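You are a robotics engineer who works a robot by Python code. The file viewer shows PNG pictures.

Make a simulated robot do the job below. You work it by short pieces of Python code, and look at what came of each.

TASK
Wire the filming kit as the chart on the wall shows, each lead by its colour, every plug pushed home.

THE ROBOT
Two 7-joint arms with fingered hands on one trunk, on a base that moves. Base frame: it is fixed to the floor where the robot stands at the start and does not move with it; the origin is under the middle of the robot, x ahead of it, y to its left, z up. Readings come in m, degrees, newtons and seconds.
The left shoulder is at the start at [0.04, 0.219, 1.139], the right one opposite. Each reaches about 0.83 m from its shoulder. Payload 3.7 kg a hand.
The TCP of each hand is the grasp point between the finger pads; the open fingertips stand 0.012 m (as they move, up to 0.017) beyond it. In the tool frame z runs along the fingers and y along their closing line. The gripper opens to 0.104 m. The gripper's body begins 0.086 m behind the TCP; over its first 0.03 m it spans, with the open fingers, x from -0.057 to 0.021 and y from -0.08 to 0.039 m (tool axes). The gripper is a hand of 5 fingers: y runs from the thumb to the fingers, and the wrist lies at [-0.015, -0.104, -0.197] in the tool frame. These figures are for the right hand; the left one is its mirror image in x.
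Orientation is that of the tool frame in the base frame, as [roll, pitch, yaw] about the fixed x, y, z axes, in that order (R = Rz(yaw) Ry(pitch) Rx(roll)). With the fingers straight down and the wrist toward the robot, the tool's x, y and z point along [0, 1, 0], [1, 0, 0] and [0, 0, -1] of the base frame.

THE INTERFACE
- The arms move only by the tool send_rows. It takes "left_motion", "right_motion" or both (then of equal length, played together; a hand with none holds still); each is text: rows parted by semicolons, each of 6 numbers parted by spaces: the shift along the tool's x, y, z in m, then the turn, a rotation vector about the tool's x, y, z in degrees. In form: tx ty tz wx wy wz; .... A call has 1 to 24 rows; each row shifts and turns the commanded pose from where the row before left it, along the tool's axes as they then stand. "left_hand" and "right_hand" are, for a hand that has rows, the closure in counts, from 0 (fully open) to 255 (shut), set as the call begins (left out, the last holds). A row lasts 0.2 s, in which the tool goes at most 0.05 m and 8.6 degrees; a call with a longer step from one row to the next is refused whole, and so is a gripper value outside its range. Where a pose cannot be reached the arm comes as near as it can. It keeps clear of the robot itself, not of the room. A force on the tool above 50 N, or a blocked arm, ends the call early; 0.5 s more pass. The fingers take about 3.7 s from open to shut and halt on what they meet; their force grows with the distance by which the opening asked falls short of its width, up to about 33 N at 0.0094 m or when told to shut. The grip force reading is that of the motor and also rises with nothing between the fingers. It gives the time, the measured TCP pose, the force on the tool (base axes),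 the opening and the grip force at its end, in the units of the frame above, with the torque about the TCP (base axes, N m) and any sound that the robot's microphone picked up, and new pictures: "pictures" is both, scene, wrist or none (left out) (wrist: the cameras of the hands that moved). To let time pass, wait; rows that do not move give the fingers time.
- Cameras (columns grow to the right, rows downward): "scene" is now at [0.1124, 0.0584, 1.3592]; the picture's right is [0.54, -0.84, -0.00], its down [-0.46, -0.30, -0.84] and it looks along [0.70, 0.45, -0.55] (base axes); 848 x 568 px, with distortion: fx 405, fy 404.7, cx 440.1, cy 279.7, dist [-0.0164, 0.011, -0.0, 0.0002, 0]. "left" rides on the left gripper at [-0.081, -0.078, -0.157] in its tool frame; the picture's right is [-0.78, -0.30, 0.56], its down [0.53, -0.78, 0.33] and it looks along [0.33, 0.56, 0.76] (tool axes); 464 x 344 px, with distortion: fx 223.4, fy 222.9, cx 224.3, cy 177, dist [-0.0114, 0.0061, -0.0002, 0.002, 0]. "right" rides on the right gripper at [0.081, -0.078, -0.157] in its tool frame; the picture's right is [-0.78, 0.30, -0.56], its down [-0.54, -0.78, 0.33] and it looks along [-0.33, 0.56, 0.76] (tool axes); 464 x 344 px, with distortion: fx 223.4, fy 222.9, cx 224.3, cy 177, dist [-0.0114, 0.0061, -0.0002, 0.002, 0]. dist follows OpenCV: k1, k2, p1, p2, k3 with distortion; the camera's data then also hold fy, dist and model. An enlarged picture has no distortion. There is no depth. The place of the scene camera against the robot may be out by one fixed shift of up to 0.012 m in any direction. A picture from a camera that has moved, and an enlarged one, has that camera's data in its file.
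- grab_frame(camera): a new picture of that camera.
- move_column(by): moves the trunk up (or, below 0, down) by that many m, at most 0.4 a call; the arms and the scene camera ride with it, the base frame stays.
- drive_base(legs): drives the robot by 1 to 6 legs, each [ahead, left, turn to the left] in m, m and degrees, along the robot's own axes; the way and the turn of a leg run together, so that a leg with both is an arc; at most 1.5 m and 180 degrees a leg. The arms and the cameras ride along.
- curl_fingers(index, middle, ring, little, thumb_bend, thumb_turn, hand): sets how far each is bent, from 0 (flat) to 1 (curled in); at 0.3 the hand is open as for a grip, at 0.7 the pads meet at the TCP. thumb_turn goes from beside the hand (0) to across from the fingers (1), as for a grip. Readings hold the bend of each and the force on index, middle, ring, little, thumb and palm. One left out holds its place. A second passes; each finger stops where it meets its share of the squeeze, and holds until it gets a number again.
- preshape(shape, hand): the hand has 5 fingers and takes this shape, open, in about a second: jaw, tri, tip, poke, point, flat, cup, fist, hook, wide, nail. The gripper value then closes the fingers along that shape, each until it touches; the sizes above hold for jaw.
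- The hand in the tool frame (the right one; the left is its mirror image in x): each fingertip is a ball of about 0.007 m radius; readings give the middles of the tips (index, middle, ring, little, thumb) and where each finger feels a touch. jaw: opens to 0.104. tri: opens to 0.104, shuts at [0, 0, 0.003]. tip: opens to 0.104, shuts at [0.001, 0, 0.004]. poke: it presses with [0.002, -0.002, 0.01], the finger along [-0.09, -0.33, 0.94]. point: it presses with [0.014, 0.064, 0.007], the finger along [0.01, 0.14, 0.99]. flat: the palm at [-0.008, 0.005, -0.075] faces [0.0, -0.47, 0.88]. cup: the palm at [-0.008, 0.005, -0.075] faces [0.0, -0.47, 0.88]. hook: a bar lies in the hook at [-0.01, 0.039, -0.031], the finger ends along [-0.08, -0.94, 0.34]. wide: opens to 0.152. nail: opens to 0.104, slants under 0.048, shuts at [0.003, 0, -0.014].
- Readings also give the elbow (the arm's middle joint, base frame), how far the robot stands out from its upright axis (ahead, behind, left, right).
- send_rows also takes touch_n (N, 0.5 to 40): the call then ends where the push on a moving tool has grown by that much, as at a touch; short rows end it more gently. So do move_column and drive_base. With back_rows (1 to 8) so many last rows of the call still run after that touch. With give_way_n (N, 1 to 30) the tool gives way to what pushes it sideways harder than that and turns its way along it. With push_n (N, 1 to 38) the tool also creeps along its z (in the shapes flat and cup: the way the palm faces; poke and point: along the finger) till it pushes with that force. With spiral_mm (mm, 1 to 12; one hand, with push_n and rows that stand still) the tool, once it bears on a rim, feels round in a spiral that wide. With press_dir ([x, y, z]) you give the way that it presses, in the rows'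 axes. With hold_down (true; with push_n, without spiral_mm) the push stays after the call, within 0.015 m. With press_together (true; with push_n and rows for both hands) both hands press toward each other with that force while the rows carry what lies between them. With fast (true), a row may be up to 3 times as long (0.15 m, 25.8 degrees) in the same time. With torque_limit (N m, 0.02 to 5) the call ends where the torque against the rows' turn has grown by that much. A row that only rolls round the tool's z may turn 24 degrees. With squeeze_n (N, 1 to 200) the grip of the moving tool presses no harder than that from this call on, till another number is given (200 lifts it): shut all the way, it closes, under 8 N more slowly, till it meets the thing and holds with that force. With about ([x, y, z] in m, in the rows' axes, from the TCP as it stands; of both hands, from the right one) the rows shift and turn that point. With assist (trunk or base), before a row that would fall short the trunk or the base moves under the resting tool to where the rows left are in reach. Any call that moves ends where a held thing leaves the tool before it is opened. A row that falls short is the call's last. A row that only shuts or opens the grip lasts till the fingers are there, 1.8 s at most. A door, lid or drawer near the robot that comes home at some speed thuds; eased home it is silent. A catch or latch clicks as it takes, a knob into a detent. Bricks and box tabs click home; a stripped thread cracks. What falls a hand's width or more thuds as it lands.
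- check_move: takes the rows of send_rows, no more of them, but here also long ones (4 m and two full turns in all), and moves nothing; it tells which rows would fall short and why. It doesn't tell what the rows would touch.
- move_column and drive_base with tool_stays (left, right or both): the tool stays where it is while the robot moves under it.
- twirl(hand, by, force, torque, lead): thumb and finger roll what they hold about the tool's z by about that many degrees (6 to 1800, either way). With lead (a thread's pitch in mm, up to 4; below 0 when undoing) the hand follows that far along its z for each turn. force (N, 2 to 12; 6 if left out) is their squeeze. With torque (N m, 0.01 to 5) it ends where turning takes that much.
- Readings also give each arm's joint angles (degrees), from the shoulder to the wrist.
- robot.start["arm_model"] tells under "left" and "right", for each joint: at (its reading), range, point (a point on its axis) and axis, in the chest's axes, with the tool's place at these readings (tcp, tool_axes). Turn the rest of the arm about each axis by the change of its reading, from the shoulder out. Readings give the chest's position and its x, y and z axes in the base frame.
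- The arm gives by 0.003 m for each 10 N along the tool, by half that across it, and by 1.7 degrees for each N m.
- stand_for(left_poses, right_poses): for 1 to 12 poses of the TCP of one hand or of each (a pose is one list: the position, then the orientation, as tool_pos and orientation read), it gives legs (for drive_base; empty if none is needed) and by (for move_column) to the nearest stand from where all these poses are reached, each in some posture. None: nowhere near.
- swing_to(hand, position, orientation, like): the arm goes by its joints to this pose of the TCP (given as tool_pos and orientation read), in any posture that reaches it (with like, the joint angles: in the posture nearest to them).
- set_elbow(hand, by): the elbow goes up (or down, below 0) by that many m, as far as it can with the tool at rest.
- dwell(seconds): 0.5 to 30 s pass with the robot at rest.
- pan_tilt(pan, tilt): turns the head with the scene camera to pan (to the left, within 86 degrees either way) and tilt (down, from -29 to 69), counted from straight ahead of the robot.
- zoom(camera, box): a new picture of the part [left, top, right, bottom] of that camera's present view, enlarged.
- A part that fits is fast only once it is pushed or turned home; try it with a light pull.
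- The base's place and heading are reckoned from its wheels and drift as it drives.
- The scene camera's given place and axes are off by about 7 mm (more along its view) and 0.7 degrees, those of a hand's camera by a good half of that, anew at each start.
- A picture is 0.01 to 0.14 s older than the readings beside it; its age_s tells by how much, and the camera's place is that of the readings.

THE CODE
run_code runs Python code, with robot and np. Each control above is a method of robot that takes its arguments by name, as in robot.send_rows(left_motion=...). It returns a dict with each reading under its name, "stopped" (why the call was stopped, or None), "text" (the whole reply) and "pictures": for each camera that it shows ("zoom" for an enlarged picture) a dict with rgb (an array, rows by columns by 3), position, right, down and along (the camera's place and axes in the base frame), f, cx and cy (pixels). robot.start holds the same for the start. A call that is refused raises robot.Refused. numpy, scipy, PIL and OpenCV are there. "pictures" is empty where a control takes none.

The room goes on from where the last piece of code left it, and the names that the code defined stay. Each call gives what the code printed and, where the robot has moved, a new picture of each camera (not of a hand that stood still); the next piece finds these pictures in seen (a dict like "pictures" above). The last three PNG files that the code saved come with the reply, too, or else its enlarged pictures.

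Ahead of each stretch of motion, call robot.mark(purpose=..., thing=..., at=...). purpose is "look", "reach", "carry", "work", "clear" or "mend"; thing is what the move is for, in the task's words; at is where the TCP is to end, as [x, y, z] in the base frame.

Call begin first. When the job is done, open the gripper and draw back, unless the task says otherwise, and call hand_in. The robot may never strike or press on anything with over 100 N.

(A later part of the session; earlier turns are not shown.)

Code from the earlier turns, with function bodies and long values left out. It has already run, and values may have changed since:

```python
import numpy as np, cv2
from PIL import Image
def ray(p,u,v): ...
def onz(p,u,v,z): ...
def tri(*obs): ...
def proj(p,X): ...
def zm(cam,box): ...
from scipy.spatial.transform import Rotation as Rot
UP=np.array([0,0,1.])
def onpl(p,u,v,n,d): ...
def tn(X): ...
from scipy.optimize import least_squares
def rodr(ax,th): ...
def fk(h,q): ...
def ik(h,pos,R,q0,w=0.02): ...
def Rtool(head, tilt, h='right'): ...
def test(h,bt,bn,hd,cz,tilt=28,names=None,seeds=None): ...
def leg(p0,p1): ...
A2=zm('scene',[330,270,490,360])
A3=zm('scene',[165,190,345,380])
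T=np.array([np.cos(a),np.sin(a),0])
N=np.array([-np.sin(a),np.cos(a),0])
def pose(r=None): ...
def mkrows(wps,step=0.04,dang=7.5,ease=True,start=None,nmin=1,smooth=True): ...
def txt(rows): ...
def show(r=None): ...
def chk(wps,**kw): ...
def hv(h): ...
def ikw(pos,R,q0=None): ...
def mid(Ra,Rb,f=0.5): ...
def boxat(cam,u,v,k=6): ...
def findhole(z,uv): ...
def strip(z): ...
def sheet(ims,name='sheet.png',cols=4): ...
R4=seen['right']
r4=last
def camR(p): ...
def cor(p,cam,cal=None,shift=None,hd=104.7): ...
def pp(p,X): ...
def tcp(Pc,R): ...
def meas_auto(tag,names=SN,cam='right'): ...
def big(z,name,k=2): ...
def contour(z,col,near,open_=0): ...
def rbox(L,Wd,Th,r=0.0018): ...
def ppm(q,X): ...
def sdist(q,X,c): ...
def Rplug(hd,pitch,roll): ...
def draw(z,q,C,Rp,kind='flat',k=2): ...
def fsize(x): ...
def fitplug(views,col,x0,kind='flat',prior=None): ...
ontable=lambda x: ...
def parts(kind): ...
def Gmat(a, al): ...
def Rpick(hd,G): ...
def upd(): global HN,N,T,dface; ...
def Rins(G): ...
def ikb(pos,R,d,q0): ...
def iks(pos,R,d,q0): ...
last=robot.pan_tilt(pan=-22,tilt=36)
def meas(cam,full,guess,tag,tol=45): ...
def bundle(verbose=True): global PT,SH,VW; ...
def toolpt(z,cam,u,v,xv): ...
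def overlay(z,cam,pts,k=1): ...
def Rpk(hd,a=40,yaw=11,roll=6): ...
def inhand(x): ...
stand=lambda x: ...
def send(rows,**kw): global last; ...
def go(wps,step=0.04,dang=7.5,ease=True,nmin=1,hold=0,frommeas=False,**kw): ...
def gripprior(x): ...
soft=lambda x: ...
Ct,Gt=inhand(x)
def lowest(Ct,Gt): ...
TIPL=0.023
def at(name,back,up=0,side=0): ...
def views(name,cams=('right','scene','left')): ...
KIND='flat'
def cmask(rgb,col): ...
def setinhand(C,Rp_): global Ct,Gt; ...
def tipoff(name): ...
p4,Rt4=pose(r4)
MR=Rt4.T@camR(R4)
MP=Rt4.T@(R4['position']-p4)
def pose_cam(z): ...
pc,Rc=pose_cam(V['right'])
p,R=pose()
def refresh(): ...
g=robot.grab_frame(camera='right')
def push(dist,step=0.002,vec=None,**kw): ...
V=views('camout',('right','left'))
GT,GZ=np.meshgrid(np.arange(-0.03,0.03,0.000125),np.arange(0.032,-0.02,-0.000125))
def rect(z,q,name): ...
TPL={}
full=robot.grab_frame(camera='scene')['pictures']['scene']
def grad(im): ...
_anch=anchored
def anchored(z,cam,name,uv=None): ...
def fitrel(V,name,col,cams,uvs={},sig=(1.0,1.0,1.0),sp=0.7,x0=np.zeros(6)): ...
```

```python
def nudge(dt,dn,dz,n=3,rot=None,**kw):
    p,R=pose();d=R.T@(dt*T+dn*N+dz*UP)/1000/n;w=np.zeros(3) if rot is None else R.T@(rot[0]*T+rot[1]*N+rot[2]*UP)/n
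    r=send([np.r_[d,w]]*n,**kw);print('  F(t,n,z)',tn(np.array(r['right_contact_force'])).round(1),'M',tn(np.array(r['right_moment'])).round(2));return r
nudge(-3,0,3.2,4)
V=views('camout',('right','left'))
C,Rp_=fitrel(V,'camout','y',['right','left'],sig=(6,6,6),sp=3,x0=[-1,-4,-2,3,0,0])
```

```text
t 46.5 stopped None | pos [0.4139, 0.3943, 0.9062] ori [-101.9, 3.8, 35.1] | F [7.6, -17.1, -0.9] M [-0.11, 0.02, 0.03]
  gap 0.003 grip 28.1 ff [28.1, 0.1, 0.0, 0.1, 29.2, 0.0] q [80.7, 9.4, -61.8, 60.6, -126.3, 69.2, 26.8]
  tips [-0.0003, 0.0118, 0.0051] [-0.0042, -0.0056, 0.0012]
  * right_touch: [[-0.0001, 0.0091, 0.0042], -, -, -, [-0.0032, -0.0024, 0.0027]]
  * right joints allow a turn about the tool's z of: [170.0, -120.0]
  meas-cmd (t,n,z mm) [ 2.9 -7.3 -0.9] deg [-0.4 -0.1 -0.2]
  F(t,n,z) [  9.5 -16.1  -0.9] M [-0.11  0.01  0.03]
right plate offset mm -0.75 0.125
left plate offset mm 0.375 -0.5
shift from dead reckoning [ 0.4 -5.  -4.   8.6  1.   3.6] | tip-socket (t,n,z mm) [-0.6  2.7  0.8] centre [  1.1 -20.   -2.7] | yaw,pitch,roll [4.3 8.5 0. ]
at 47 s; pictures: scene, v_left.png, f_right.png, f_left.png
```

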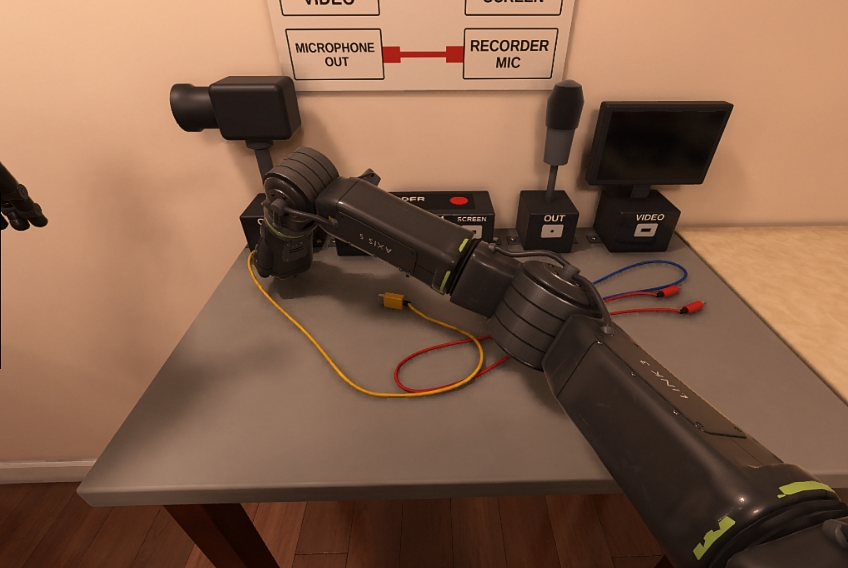

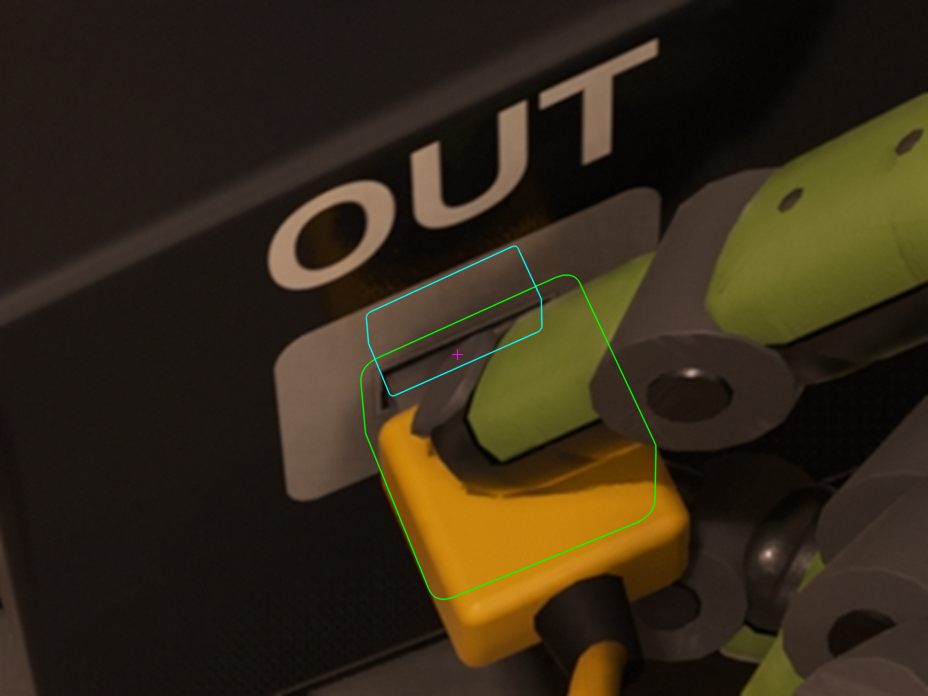

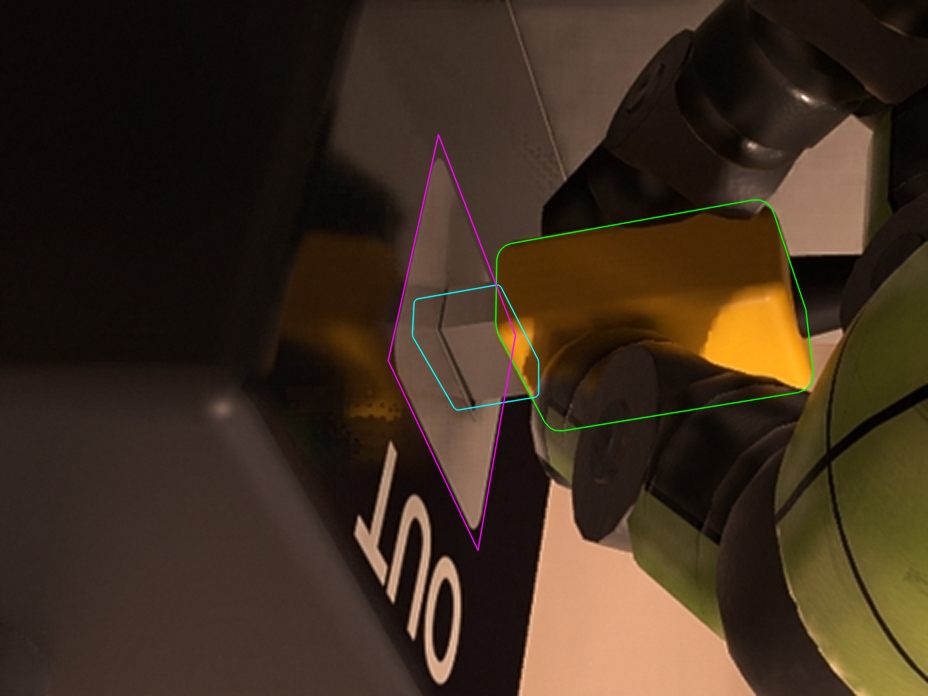

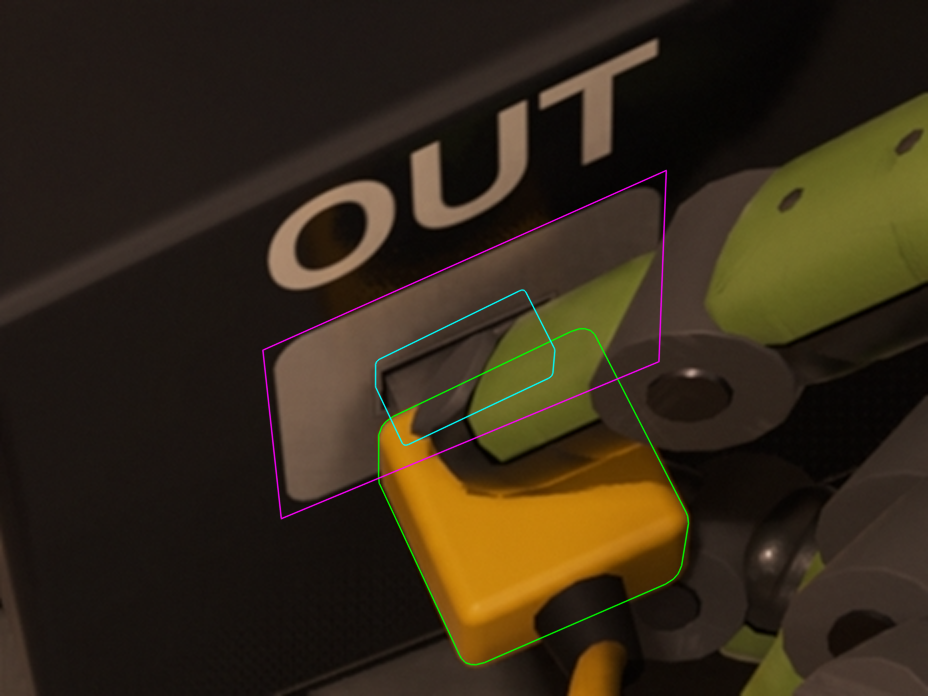

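```python
nudge(5,0,1.5,5,rot=(-8,0,-4))
def look(name,col,cams,x0,**kw):
    global V,C,Rp_
    p,R=pose();Cc=PT[name]-0.012*N;V={}
    for cam in cams:
        full=robot.grab_frame(camera=cam)['pictures'][cam];u,v=proj(cor(full,cam),Cc)[0]
        V[cam]=zm(cam,boxat(cam,u,v,9 if cam=='scene' else (4.5 if cam=='right' else 6)))
    C,Rp_=fitrel(V,name,col,cams,x0=x0,**{**dict(sig=(6,6,6),sp=3),**kw})
look('camout','y',['right','left'],[0,-5,-3,8,0,3])
```

```text
t 47.8 stopped None | pos [0.4152, 0.3963, 0.9088] ori [-107.9, 8.9, 30.9] | F [0.9, -13.3, 0.9] M [-0.07, 0.11, 0.09]
  gap 0.0029 grip 27.8 ff [28.2, 0.0, 0.0, 0.0, 28.2, 0.0] q [83.3, 6.2, -59.5, 52.9, -121.6, 73.5, 27.2]
  tips [-0.0001, 0.0135, 0.0045] [-0.0053, -0.005, -0.0004]
  * right_touch: [[0.0004, 0.0091, 0.0037], -, -, -, [-0.0041, -0.0011, 0.0015]]
  * right joints allow a turn about the tool's z of: [170.0, -140.0]
  meas-cmd (t,n,z mm) [-1.  -5.2  0.2] deg [-0.3  0.   0.3]
  F(t,n,z) [  2.5 -13.1   0.9] M [-0.08  0.1   0.09]
right plate offset mm -1.375 -1.1250000000000002
left plate offset mm 1.0 1.75
shift from dead reckoning [-0.8 -6.8 -4.6 10.6 -0.4  6.5] | tip-socket (t,n,z mm) [-0.4  3.4 -0. ] centre [  1.1 -19.5  -1.1] | yaw,pitch,roll [ 3.7  2.7 -1.1]
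at 48 s; pictures: scene, right, f_right.png, f_left.png
```

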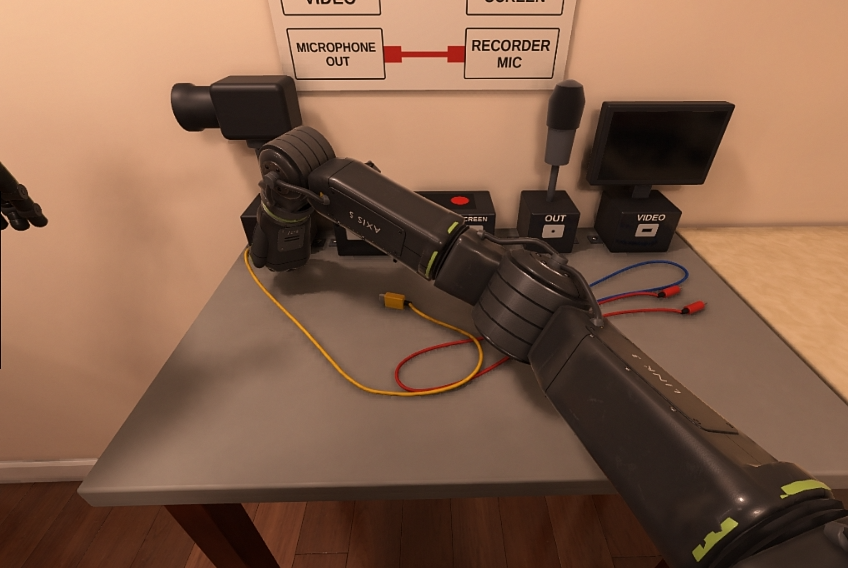

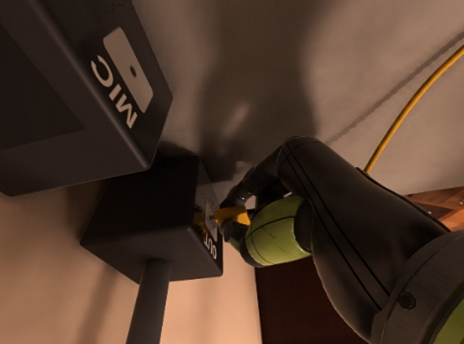

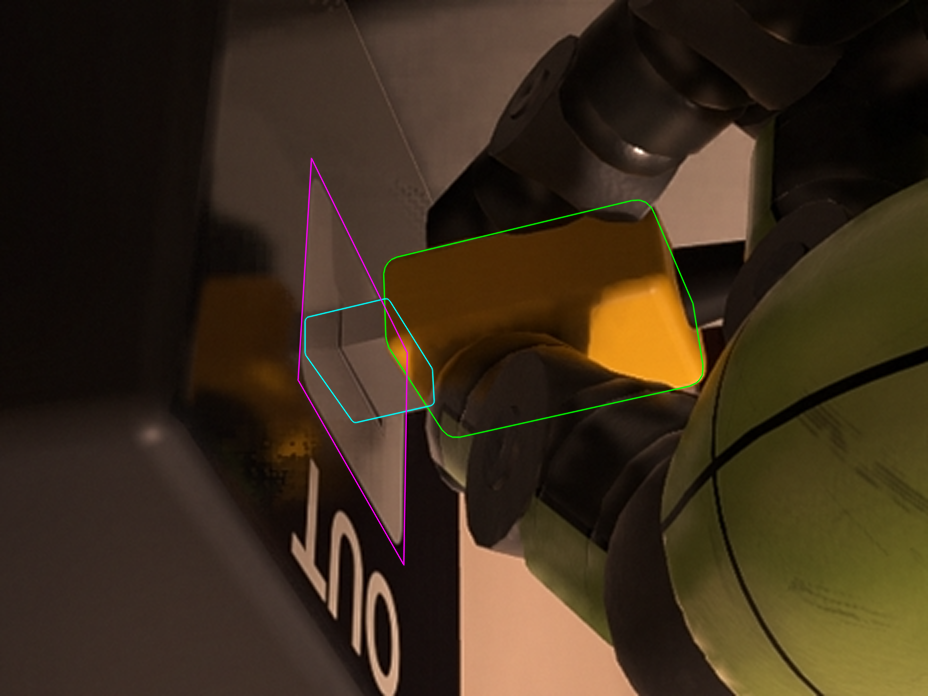

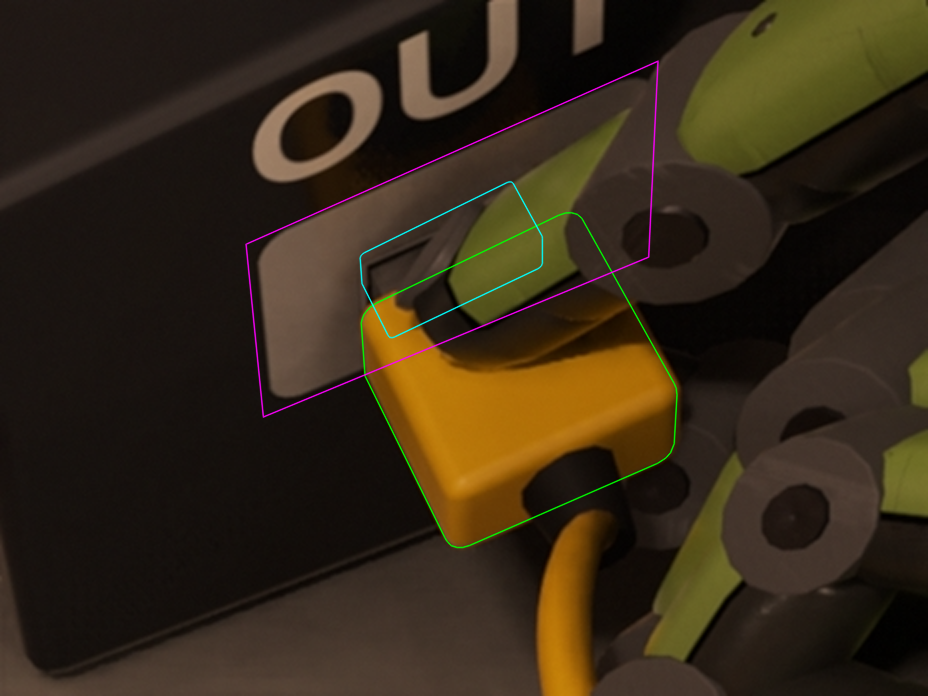

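```python
nudge(0.5,4,0.5,5,rot=(-1.5,0,-5))
look('camout','y',['right','left'],[-1,-7,-4.6,10.6,0,7])
```

```text
t 49.1 stopped None | pos [0.4161, 0.3978, 0.9102] ori [-109.2, 10.1, 25.8] | F [0.6, -15.6, -1.1] M [-0.13, 0.11, 0.13]
  gap 0.003 grip 27.6 ff [28.8, 0.0, 0.1, 0.0, 28.0, 0.0] q [84.4, 4.4, -59.9, 50.4, -122.9, 74.4, 32.1]
  tips [-0.0001, 0.0135, 0.0045] [-0.0056, -0.0043, -0.0005]
  * right_touch: [[0.0004, 0.0108, 0.0039], -, -, -, [-0.0047, 0.0003, 0.0005]]
  * right joints allow a turn about the tool's z of: [160.0, -150.0]
  meas-cmd (t,n,z mm) [-1.  -7.5  1.1] deg [-0.5  0.3  0.4]
  F(t,n,z) [  2.4 -15.4  -1.1] M [-0.14  0.09  0.13]
right plate offset mm 0.0 -1.0
left plate offset mm 0.125 0.625
shift from dead reckoning [-2.5 -8.4 -5.1 10.9 -0.7  9.7] | tip-socket (t,n,z mm) [-0.4  3.9  0.3] centre [  0.4 -19.1  -0.2] | yaw,pitch,roll [ 2.1  1.3 -0.7]
at 49 s; pictures: scene, right, f_right.png, f_left.png
```

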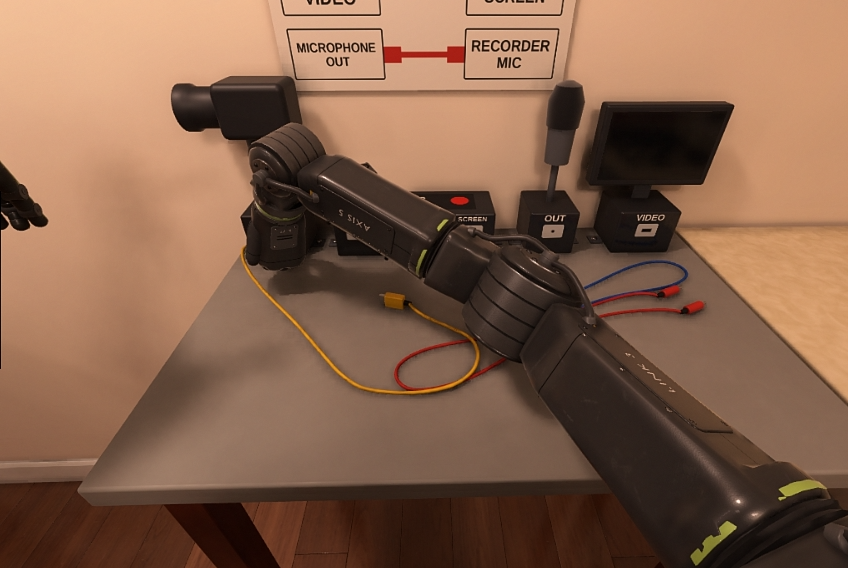

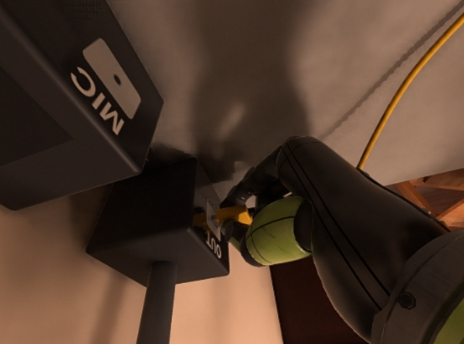

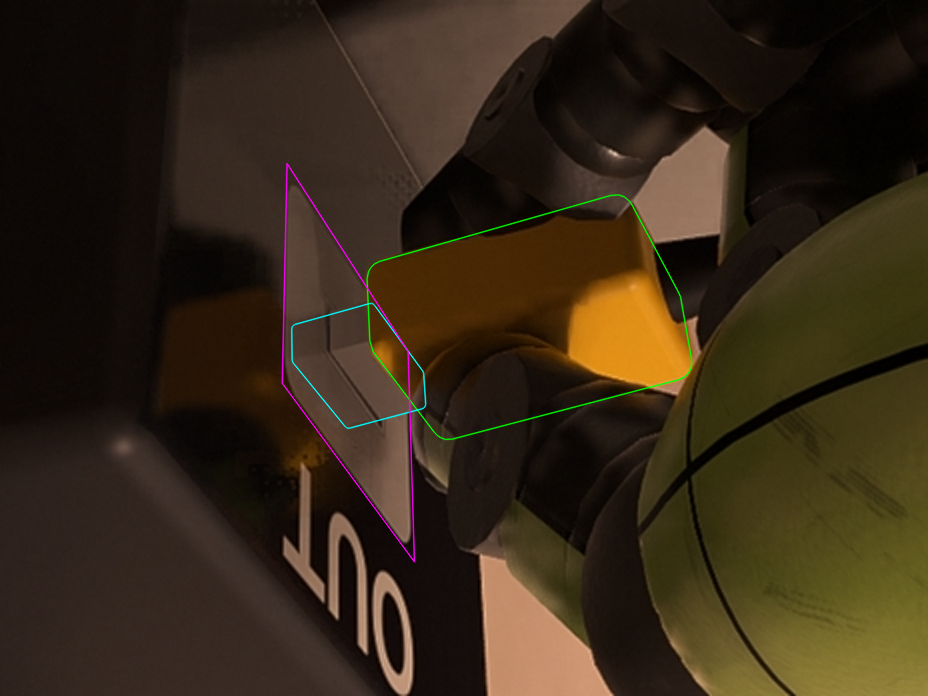

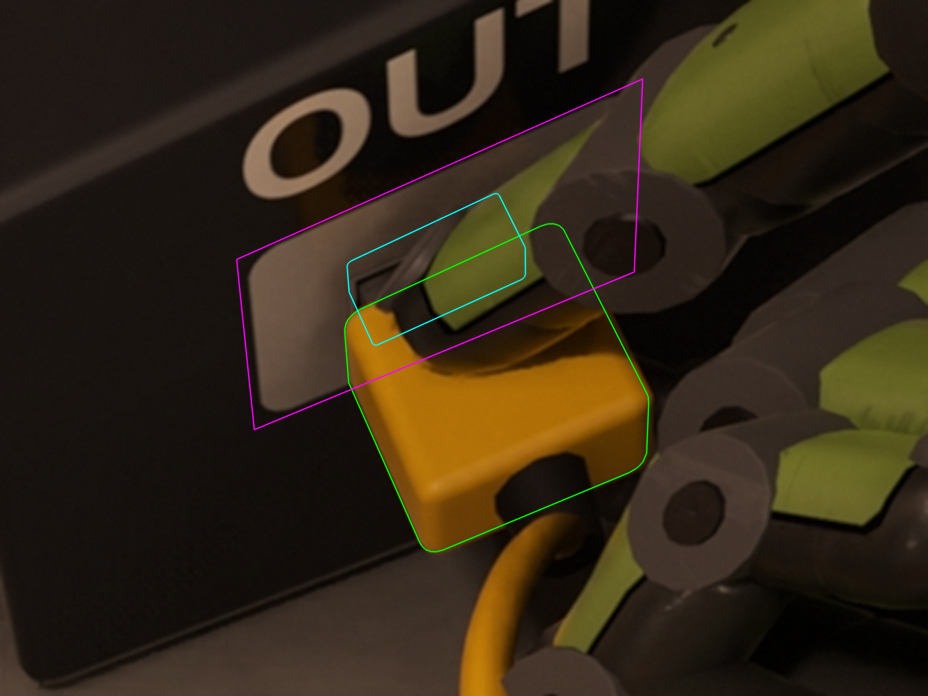

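```python
nudge(1,7,0.5,5,rot=(-1.5,0,-4))
look('camout','y',['right','left'],[-3,-10,-5.5,12,0,12])
p,R=pose();print(((np.array(last['right_fingertips'])[[0,4]]@R.T+p-C)@Rp_).round(4))
```

```text
t 50.3 stopped None | pos [0.4164, 0.4025, 0.9115] ori [-110.7, 10.8, 21.8] | F [-0.6, -20.8, 0.5] M [-0.2, 0.11, 0.1]
  gap 0.0034 grip 28.2 ff [28.8, 0.0, 0.0, 0.1, 29.1, 0.0] q [85.9, 2.1, -59.9, 45.7, -123.0, 75.0, 34.2]
  tips [-0.0002, 0.0147, 0.0061] [-0.0073, -0.001, -0.0007]
  * right_touch: [[-0.0011, 0.0118, 0.0029], -, -, -, [-0.0057, 0.0029, -0.0002]]
  * right joints allow a turn about the tool's z of: [150.0, -150.0]
  meas-cmd (t,n,z mm) [-2.5 -9.8  1.9] deg [-0.6  0.1  0.7]
  F(t,n,z) [  1.8 -20.7   0.5] M [-0.21  0.09  0.1 ]
right plate offset mm -1.6250000000000002 -1.6250000000000002
left plate offset mm 0.875 -1.25
shift from dead reckoning [ -2.9 -12.3  -6.4  11.1  -2.9  11.9] | tip-socket (t,n,z mm) [-0.1  5.  -0.3] centre [  0.  -18.   -0.3] | yaw,pitch,roll [ 0.3  0.1 -2.8]
[[ 0.0076 -0.0041 -0.008 ]
 [ 0.0051 -0.002   0.0103]]
at 51 s; pictures: scene, right, f_right.png, f_left.png
```

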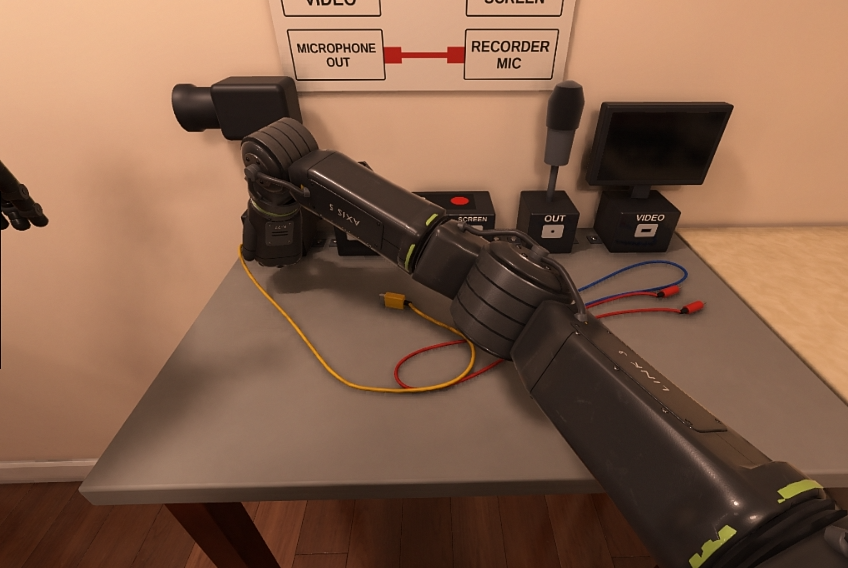

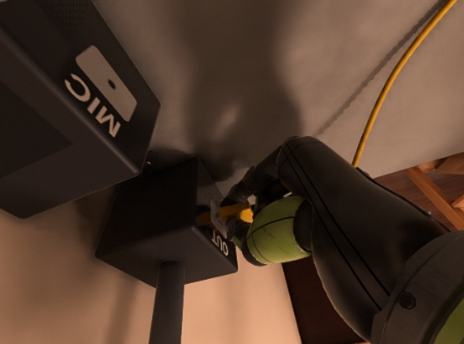

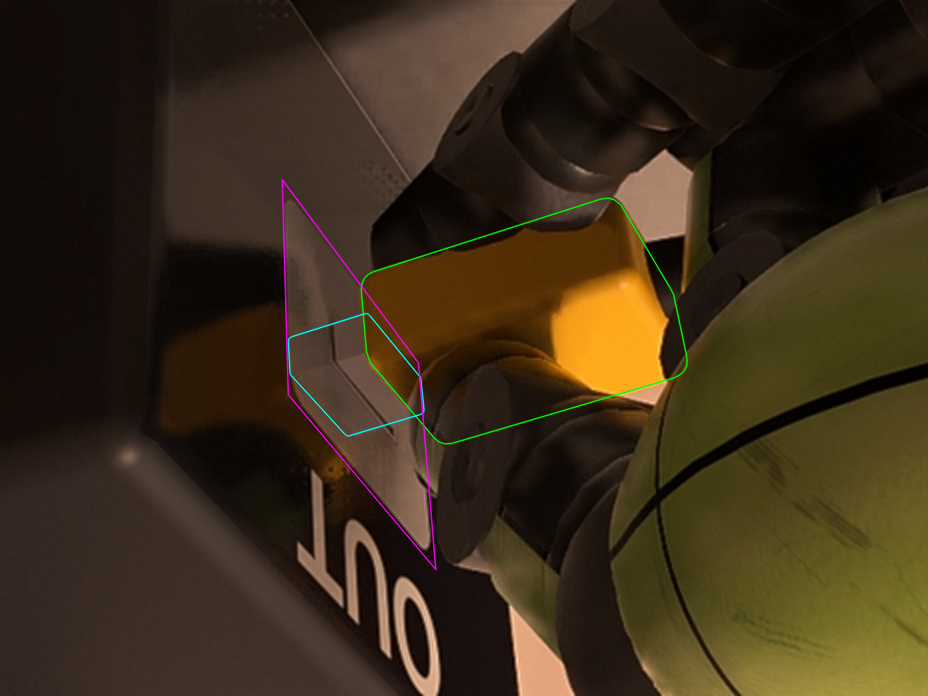

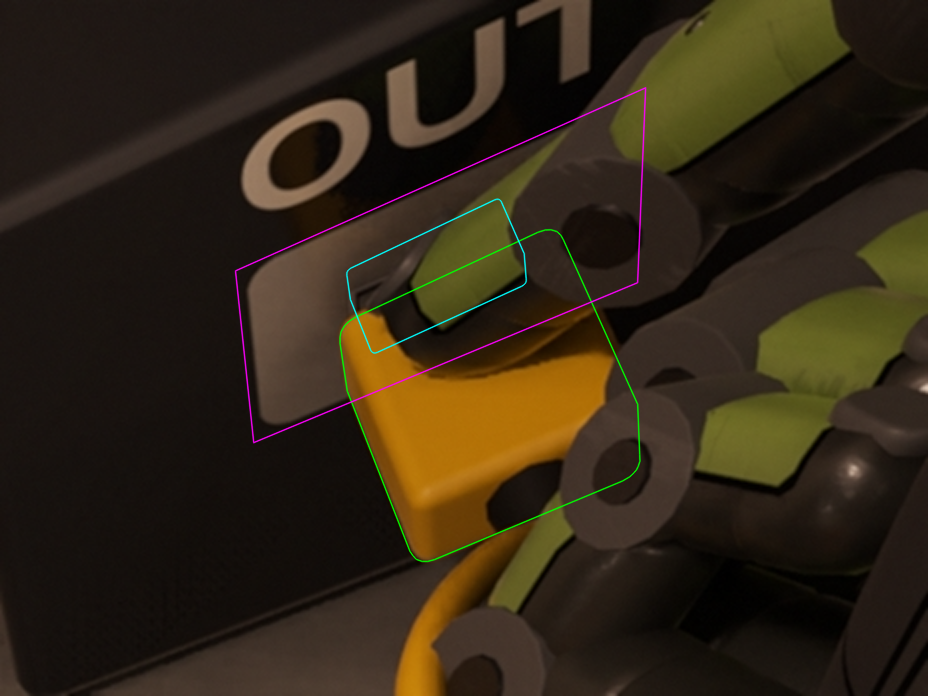

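```python
nudge(-1.5,-13,-3.5,6,rot=(7,1,4))
look('camout','y',['right','left'],[-1,-7,-3,4,0,8])
p,R=pose();print(((np.array(last['right_fingertips'])[[0,4]]@R.T+p-C)@Rp_).round(4))
```

```text
t 52.0 stopped None | pos [0.4163, 0.3997, 0.9097] ori [-103.3, 7.8, 26.4] | F [-1.3, -2.0, 5.5] M [-0.01, 0.16, 0.07]
  gap 0.003 grip 28.4 ff [26.5, 0.1, 0.0, 0.0, 31.6, 0.0] q [82.0, 7.5, -62.3, 58.6, -128.1, 71.0, 37.0]
  tips [0.0006, 0.0144, 0.0048] [-0.0064, -0.003, -0.0011]
  * right_touch: [[-0.0005, 0.0095, 0.0037], -, -, -, [-0.0057, 0.0007, 0.0012]]
  * right joints allow a turn about the tool's z of: [160.0, -140.0]
  meas-cmd (t,n,z mm) [-0.9  0.2  4.4] deg [0.2 0.4 0.1]
  F(t,n,z) [-1.1 -2.1  5.5] M [-0.03  0.16  0.07]
right plate offset mm 0.125 -1.1250000000000002
left plate offset mm 0.25 -0.25
shift from dead reckoning [-2.2 -9.1 -6.5  8.1  1.  10. ] | tip-socket (t,n,z mm) [-0.3  5.2 -0. ] centre [  0.6 -17.7  -1.7] | yaw,pitch,roll [2.3 4.3 2.9]
[[ 0.0052 -0.0057 -0.0078]
 [ 0.0028 -0.0018  0.0114]]
at 53 s; pictures: scene, right, f_right.png, f_left.png
```

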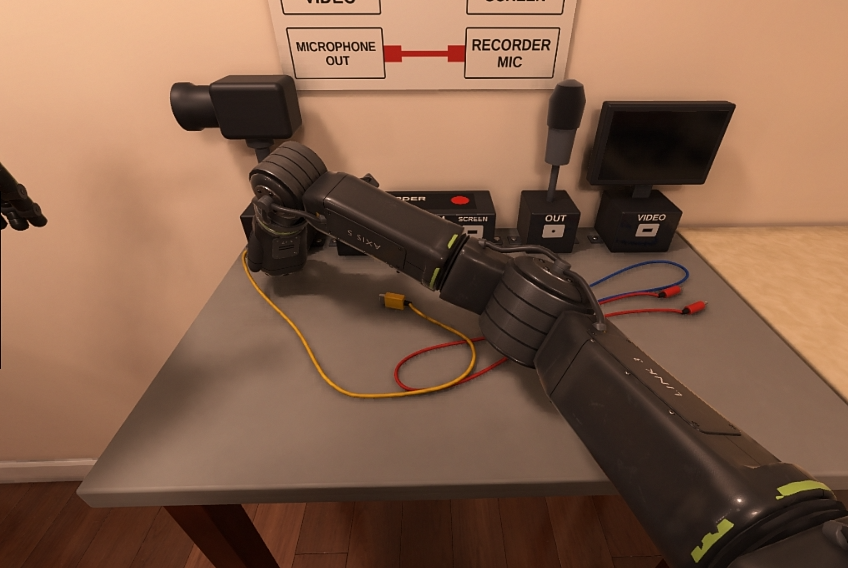

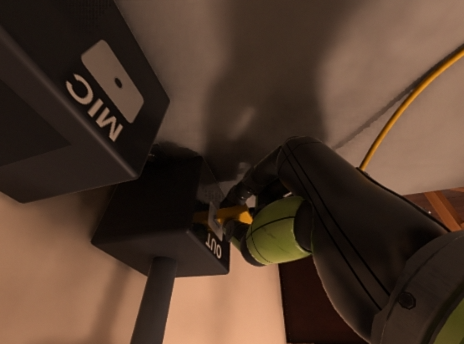

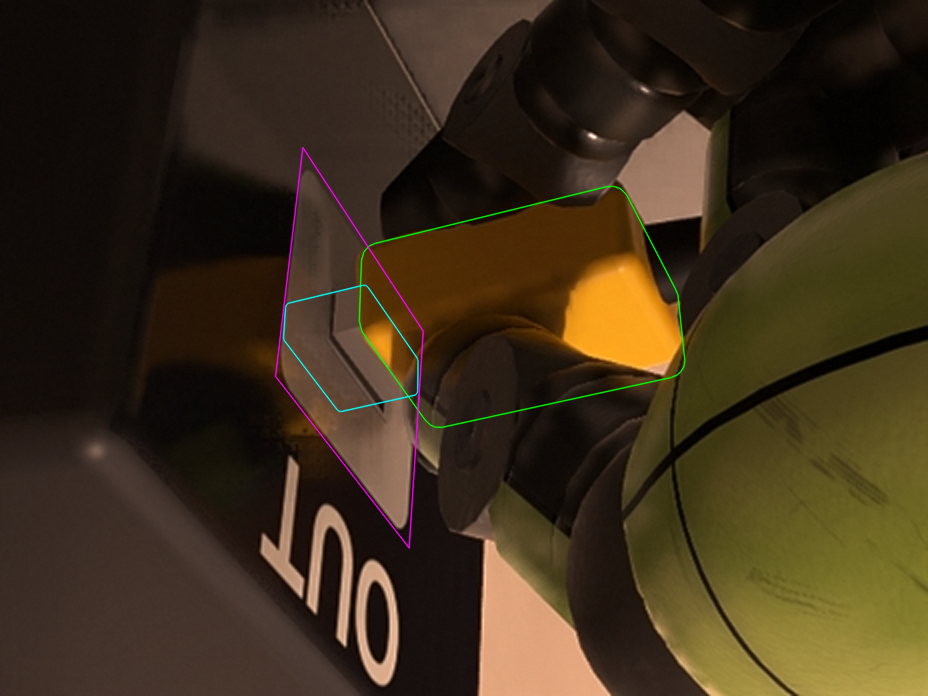

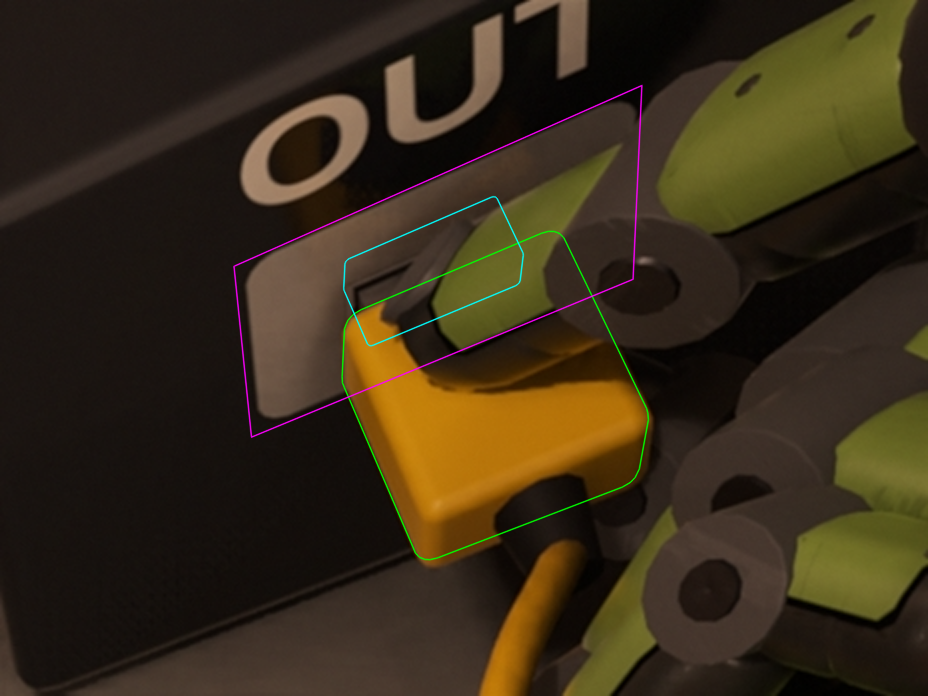

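```python
def Rpush(a=75,skew=6):
    # thumb on top, fingers toward the socket
    z=hv(HN+90-a);y=-UP;R=np.stack([np.cross(y,z),y,z],1);return R@rodr(np.array([1.,0,0]),np.radians(-skew))
RB=Rpush();print(RB[:,2],Rot.from_matrix(RB).as_euler('xyz',degrees=True))
def bootpose(name,depth,back=0.0,R=None):
    R=RB if R is None else R
    return tcp(PT[name]-(0.037-depth+0.0075+back)*N+UP*0.001,R),R
pB,_=bootpose('camout',0.0052);print(ikw(pB,RB))
robot.mark(purpose='work',thing='yellow plug into CAMERA OUT (push from behind)',at=[float(v) for v in pB+0.004*N])
nudge(0,0,3,1,right_hand=185)
go([(pB,RB)],step=0.008,dang=6)
p,R=pose();print('err',tn(p-pB)*1000)
Ct,Gt=R.T@(PT['camout']-0.018*N-p),R.T@Rplug(HN,0,0)
look('camout','y',['right','left'],[0,0,0,0,0,0])
print(((np.array(last['right_fingertips'])[[0,4]]@R.T+p-C)@Rp_).round(4))
```

```text
[-0.1432  0.9842 -0.1045] [-96.       0.       8.2791]
(array([  99.,    0., -102.,   60., -122.,   68.,   77.]), np.float64(0.0), np.float64(23.2))
t 53.3 stopped None | pos [0.4166, 0.3998, 0.9071] ori [-103.8, 7.7, 26.2] | F [-1.0, -3.8, -1.6] M [0.03, -0.01, 0.04]
  gap 0.0161 grip 0.0 ff [0.1, 0.0, 0.0, 0.0, 5.2, 0.0] q [82.1, 7.5, -62.4, 58.4, -127.9, 71.3, 36.9]
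  tips [0.0014, 0.0139, 0.0029] [-0.0033, -0.0104, 0.0005]
  * right_touch: [-, -, -, -, [0.0001, -0.0114, 0.01]]
  * right joints allow a turn about the tool's z of: [160.0, -140.0]
  meas-cmd (t,n,z mm) [-0.6  0.3 -1.2] deg [-0.2  0.  -0.1]
  F(t,n,z) [-0.5 -3.9 -1.6] M [ 0.03 -0.01  0.04]
t 54.8 stopped None | pos [0.4063, 0.3706, 0.9049] ori [-95.8, 0.1, 7.9] | F [0.5, 0.9, 0.7] M [0.0, 0.02, -0.02]
  gap 0.0313 grip 0.0 ff [0.1, 0.0, 0.0, 0.1, 0.0, 0.0] q [85.5, 0.8, -78.1, 62.0, -142.9, 78.9, 67.8]
  tips [0.0, 0.0215, 0.0048] [0.0002, -0.0232, 0.0029]
  * right joints allow a turn about the tool's z of: [140.0, -150.0]
  meas-cmd (t,n,z mm) [ 0.6  0.5 -0.7] deg [ 0.2  0.1 -0.4]
err [ 0.5935  0.4738 -0.6605]
right plate offset mm -0.125 0.125
left plate offset mm 0.75 -0.625
shift from dead reckoning [-0.9  0.6 -0.2  2.3  1.  -2.6] | tip-socket (t,n,z mm) [0.1 5.6 0.7] centre [ -0.9 -17.4  -0.2] | yaw,pitch,roll [-2.6  2.3  1. ]
[[-0.023  -0.0028 -0.0198]
 [-0.0186 -0.0015  0.0247]]
at 55 s; pictures: scene, right, f_right.png, f_left.png
```

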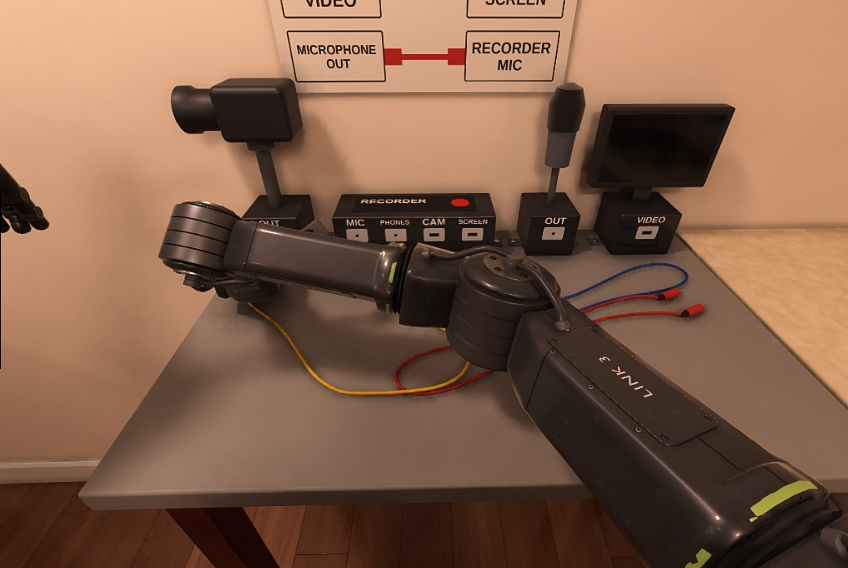

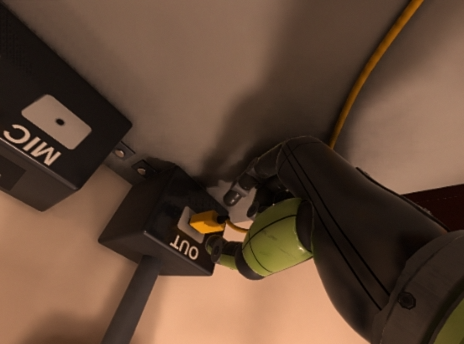

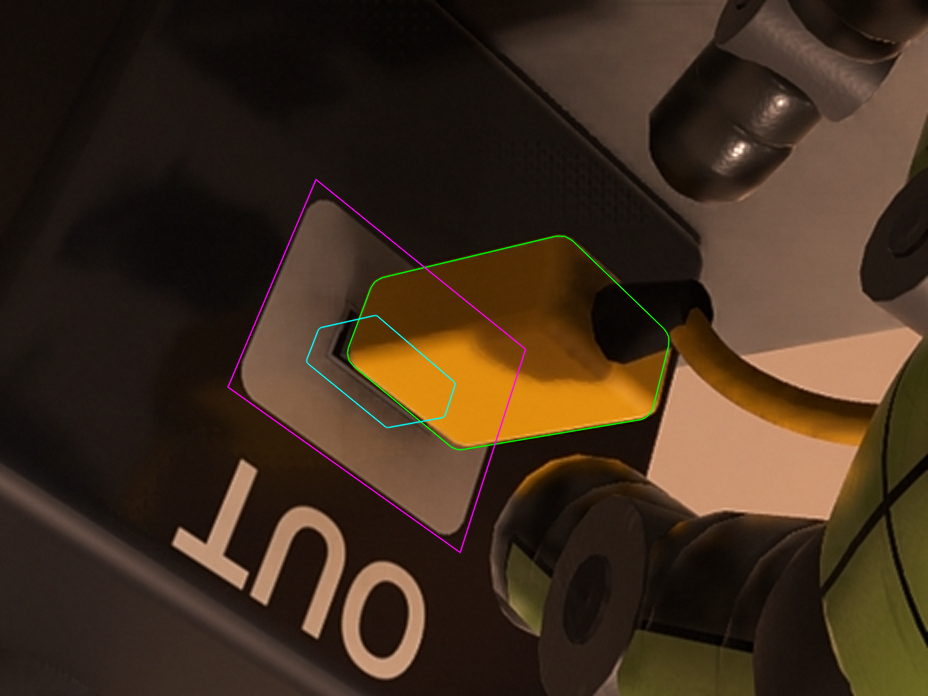

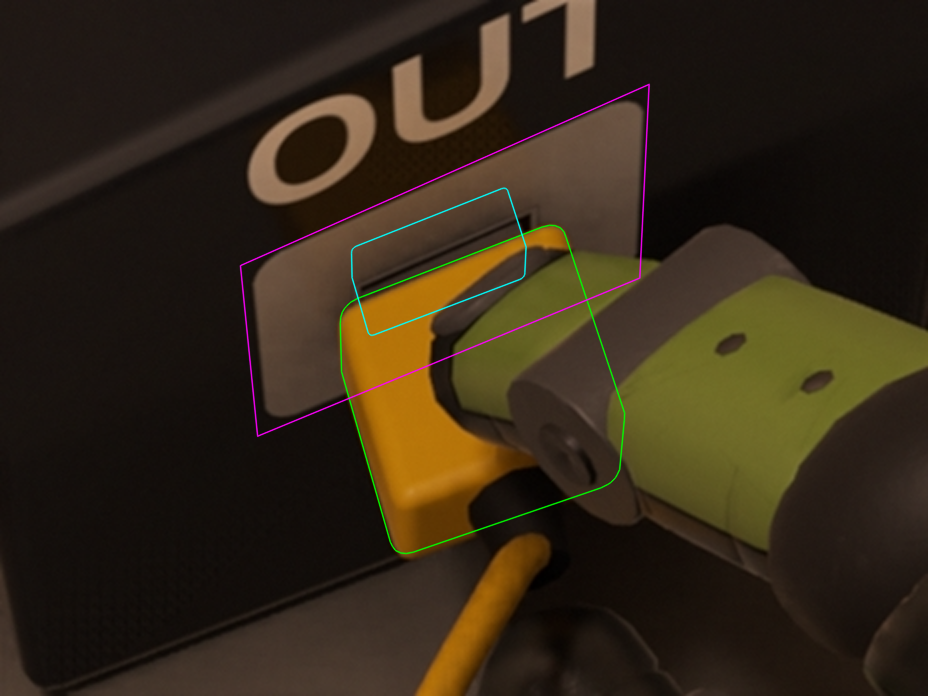

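```python
nudge(-1.8,0,-1,1,right_hand=255,squeeze_n=20)
send([np.zeros(6)],right_hand=255)
push(0.016,step=0.002,touch_n=32)
p,R=pose();Ct,Gt=R.T@(PT['camout']-0.016*N-p),R.T@Rplug(HN,0,0)
look('camout','y',['right','left'],[0,0,0,0,0,0])
print(((np.array(last['right_fingertips'])[[0,4]]@R.T+p-C)@Rp_).round(4))
```

```text
t 55.5 stopped None | pos [0.4055, 0.3713, 0.9038] ori [-96.0, 0.1, 7.9] | F [-0.1, 0.0, 0.9] M [0.01, -0.02, -0.04]
  gap 0.0182 grip 0.0 ff [0.0, 0.0, 0.0, 0.0, 0.1, 0.1] q [85.4, 0.5, -78.1, 61.4, -142.9, 78.7, 67.7]
  tips [0.0002, 0.0155, 0.0038] [0.0, -0.0164, 0.003]
  * right joints allow a turn about the tool's z of: [140.0, -150.0]
  meas-cmd (t,n,z mm) [ 1.5  1.1 -0.8] deg [-0.   0.1 -0.4]
  F(t,n,z) [-0.1 -0.   0.9] M [ 0.01 -0.02 -0.04]
t 56.4 stopped None | pos [0.4054, 0.3708, 0.904] ori [-96.1, 0.1, 7.9] | F [1.1, -0.8, 0.5] M [-0.03, 0.03, 0.0]
  gap 0.0002 grip 7.2 ff [1.2, 0.0, 0.0, 0.0, 0.6, 0.0] q [85.4, 0.5, -78.1, 61.4, -142.9, 78.7, 67.7]
  tips [0.0013, 0.0107, 0.0045] [0.0002, -0.0082, 0.0038]
  * left_mean force: [-0.29, 0.0, -0.16]
  * right_mean force: [0.57, -0.58, 0.23]
  * right_touch: [[-0.0002, 0.0058, 0.0046], -, -, -, [0.0004, -0.0033, 0.0068]]
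  * right joints allow a turn about the tool's z of: [140.0, -150.0]
  meas-cmd (t,n,z mm) [ 1.5  0.6 -0.6] deg [-0.1  0.1 -0.4]
t 58.4 stopped None | pos [0.4016, 0.3736, 0.9035] ori [-96.5, 0.3, 8.4] | F [1.8, -21.0, 0.2] M [-0.1, 0.04, -0.03]
  gap 0.0 grip 19.6 ff [28.4, 0.1, 0.0, 0.0, 19.8, 0.1] q [85.4, -0.3, -77.8, 58.6, -142.0, 77.0, 66.0]
  tips [0.0011, 0.0085, 0.0047] [-0.0031, -0.0065, 0.0021]
  * right_touch: [[0.0, 0.0063, 0.006], -, -, -, [-0.0019, -0.001, 0.0036]]
  * right joints allow a turn about the tool's z of: [140.0, -70.0]
  meas-cmd (t,n,z mm) [ -2.5 -13.1  -1.1] deg [-0.6  0.2  0.1]
  F(t,n,z) [  4.2 -20.6   0.2]
right plate offset mm -1.0 -1.5
left plate offset mm -1.0 2.0
shift from dead reckoning [ -3.3  -0.6  -1.7   6.4   4.1 -10.3] | tip-socket (t,n,z mm) [0.9 5.9 0.7] centre [ -3.3 -16.6  -1.7] | yaw,pitch,roll [-10.5   6.    4.6]
[[-0.0197 -0.0035 -0.0055]
 [-0.0207  0.0011  0.0096]]
at 58 s; pictures: scene, right, f_right.png, f_left.png
```

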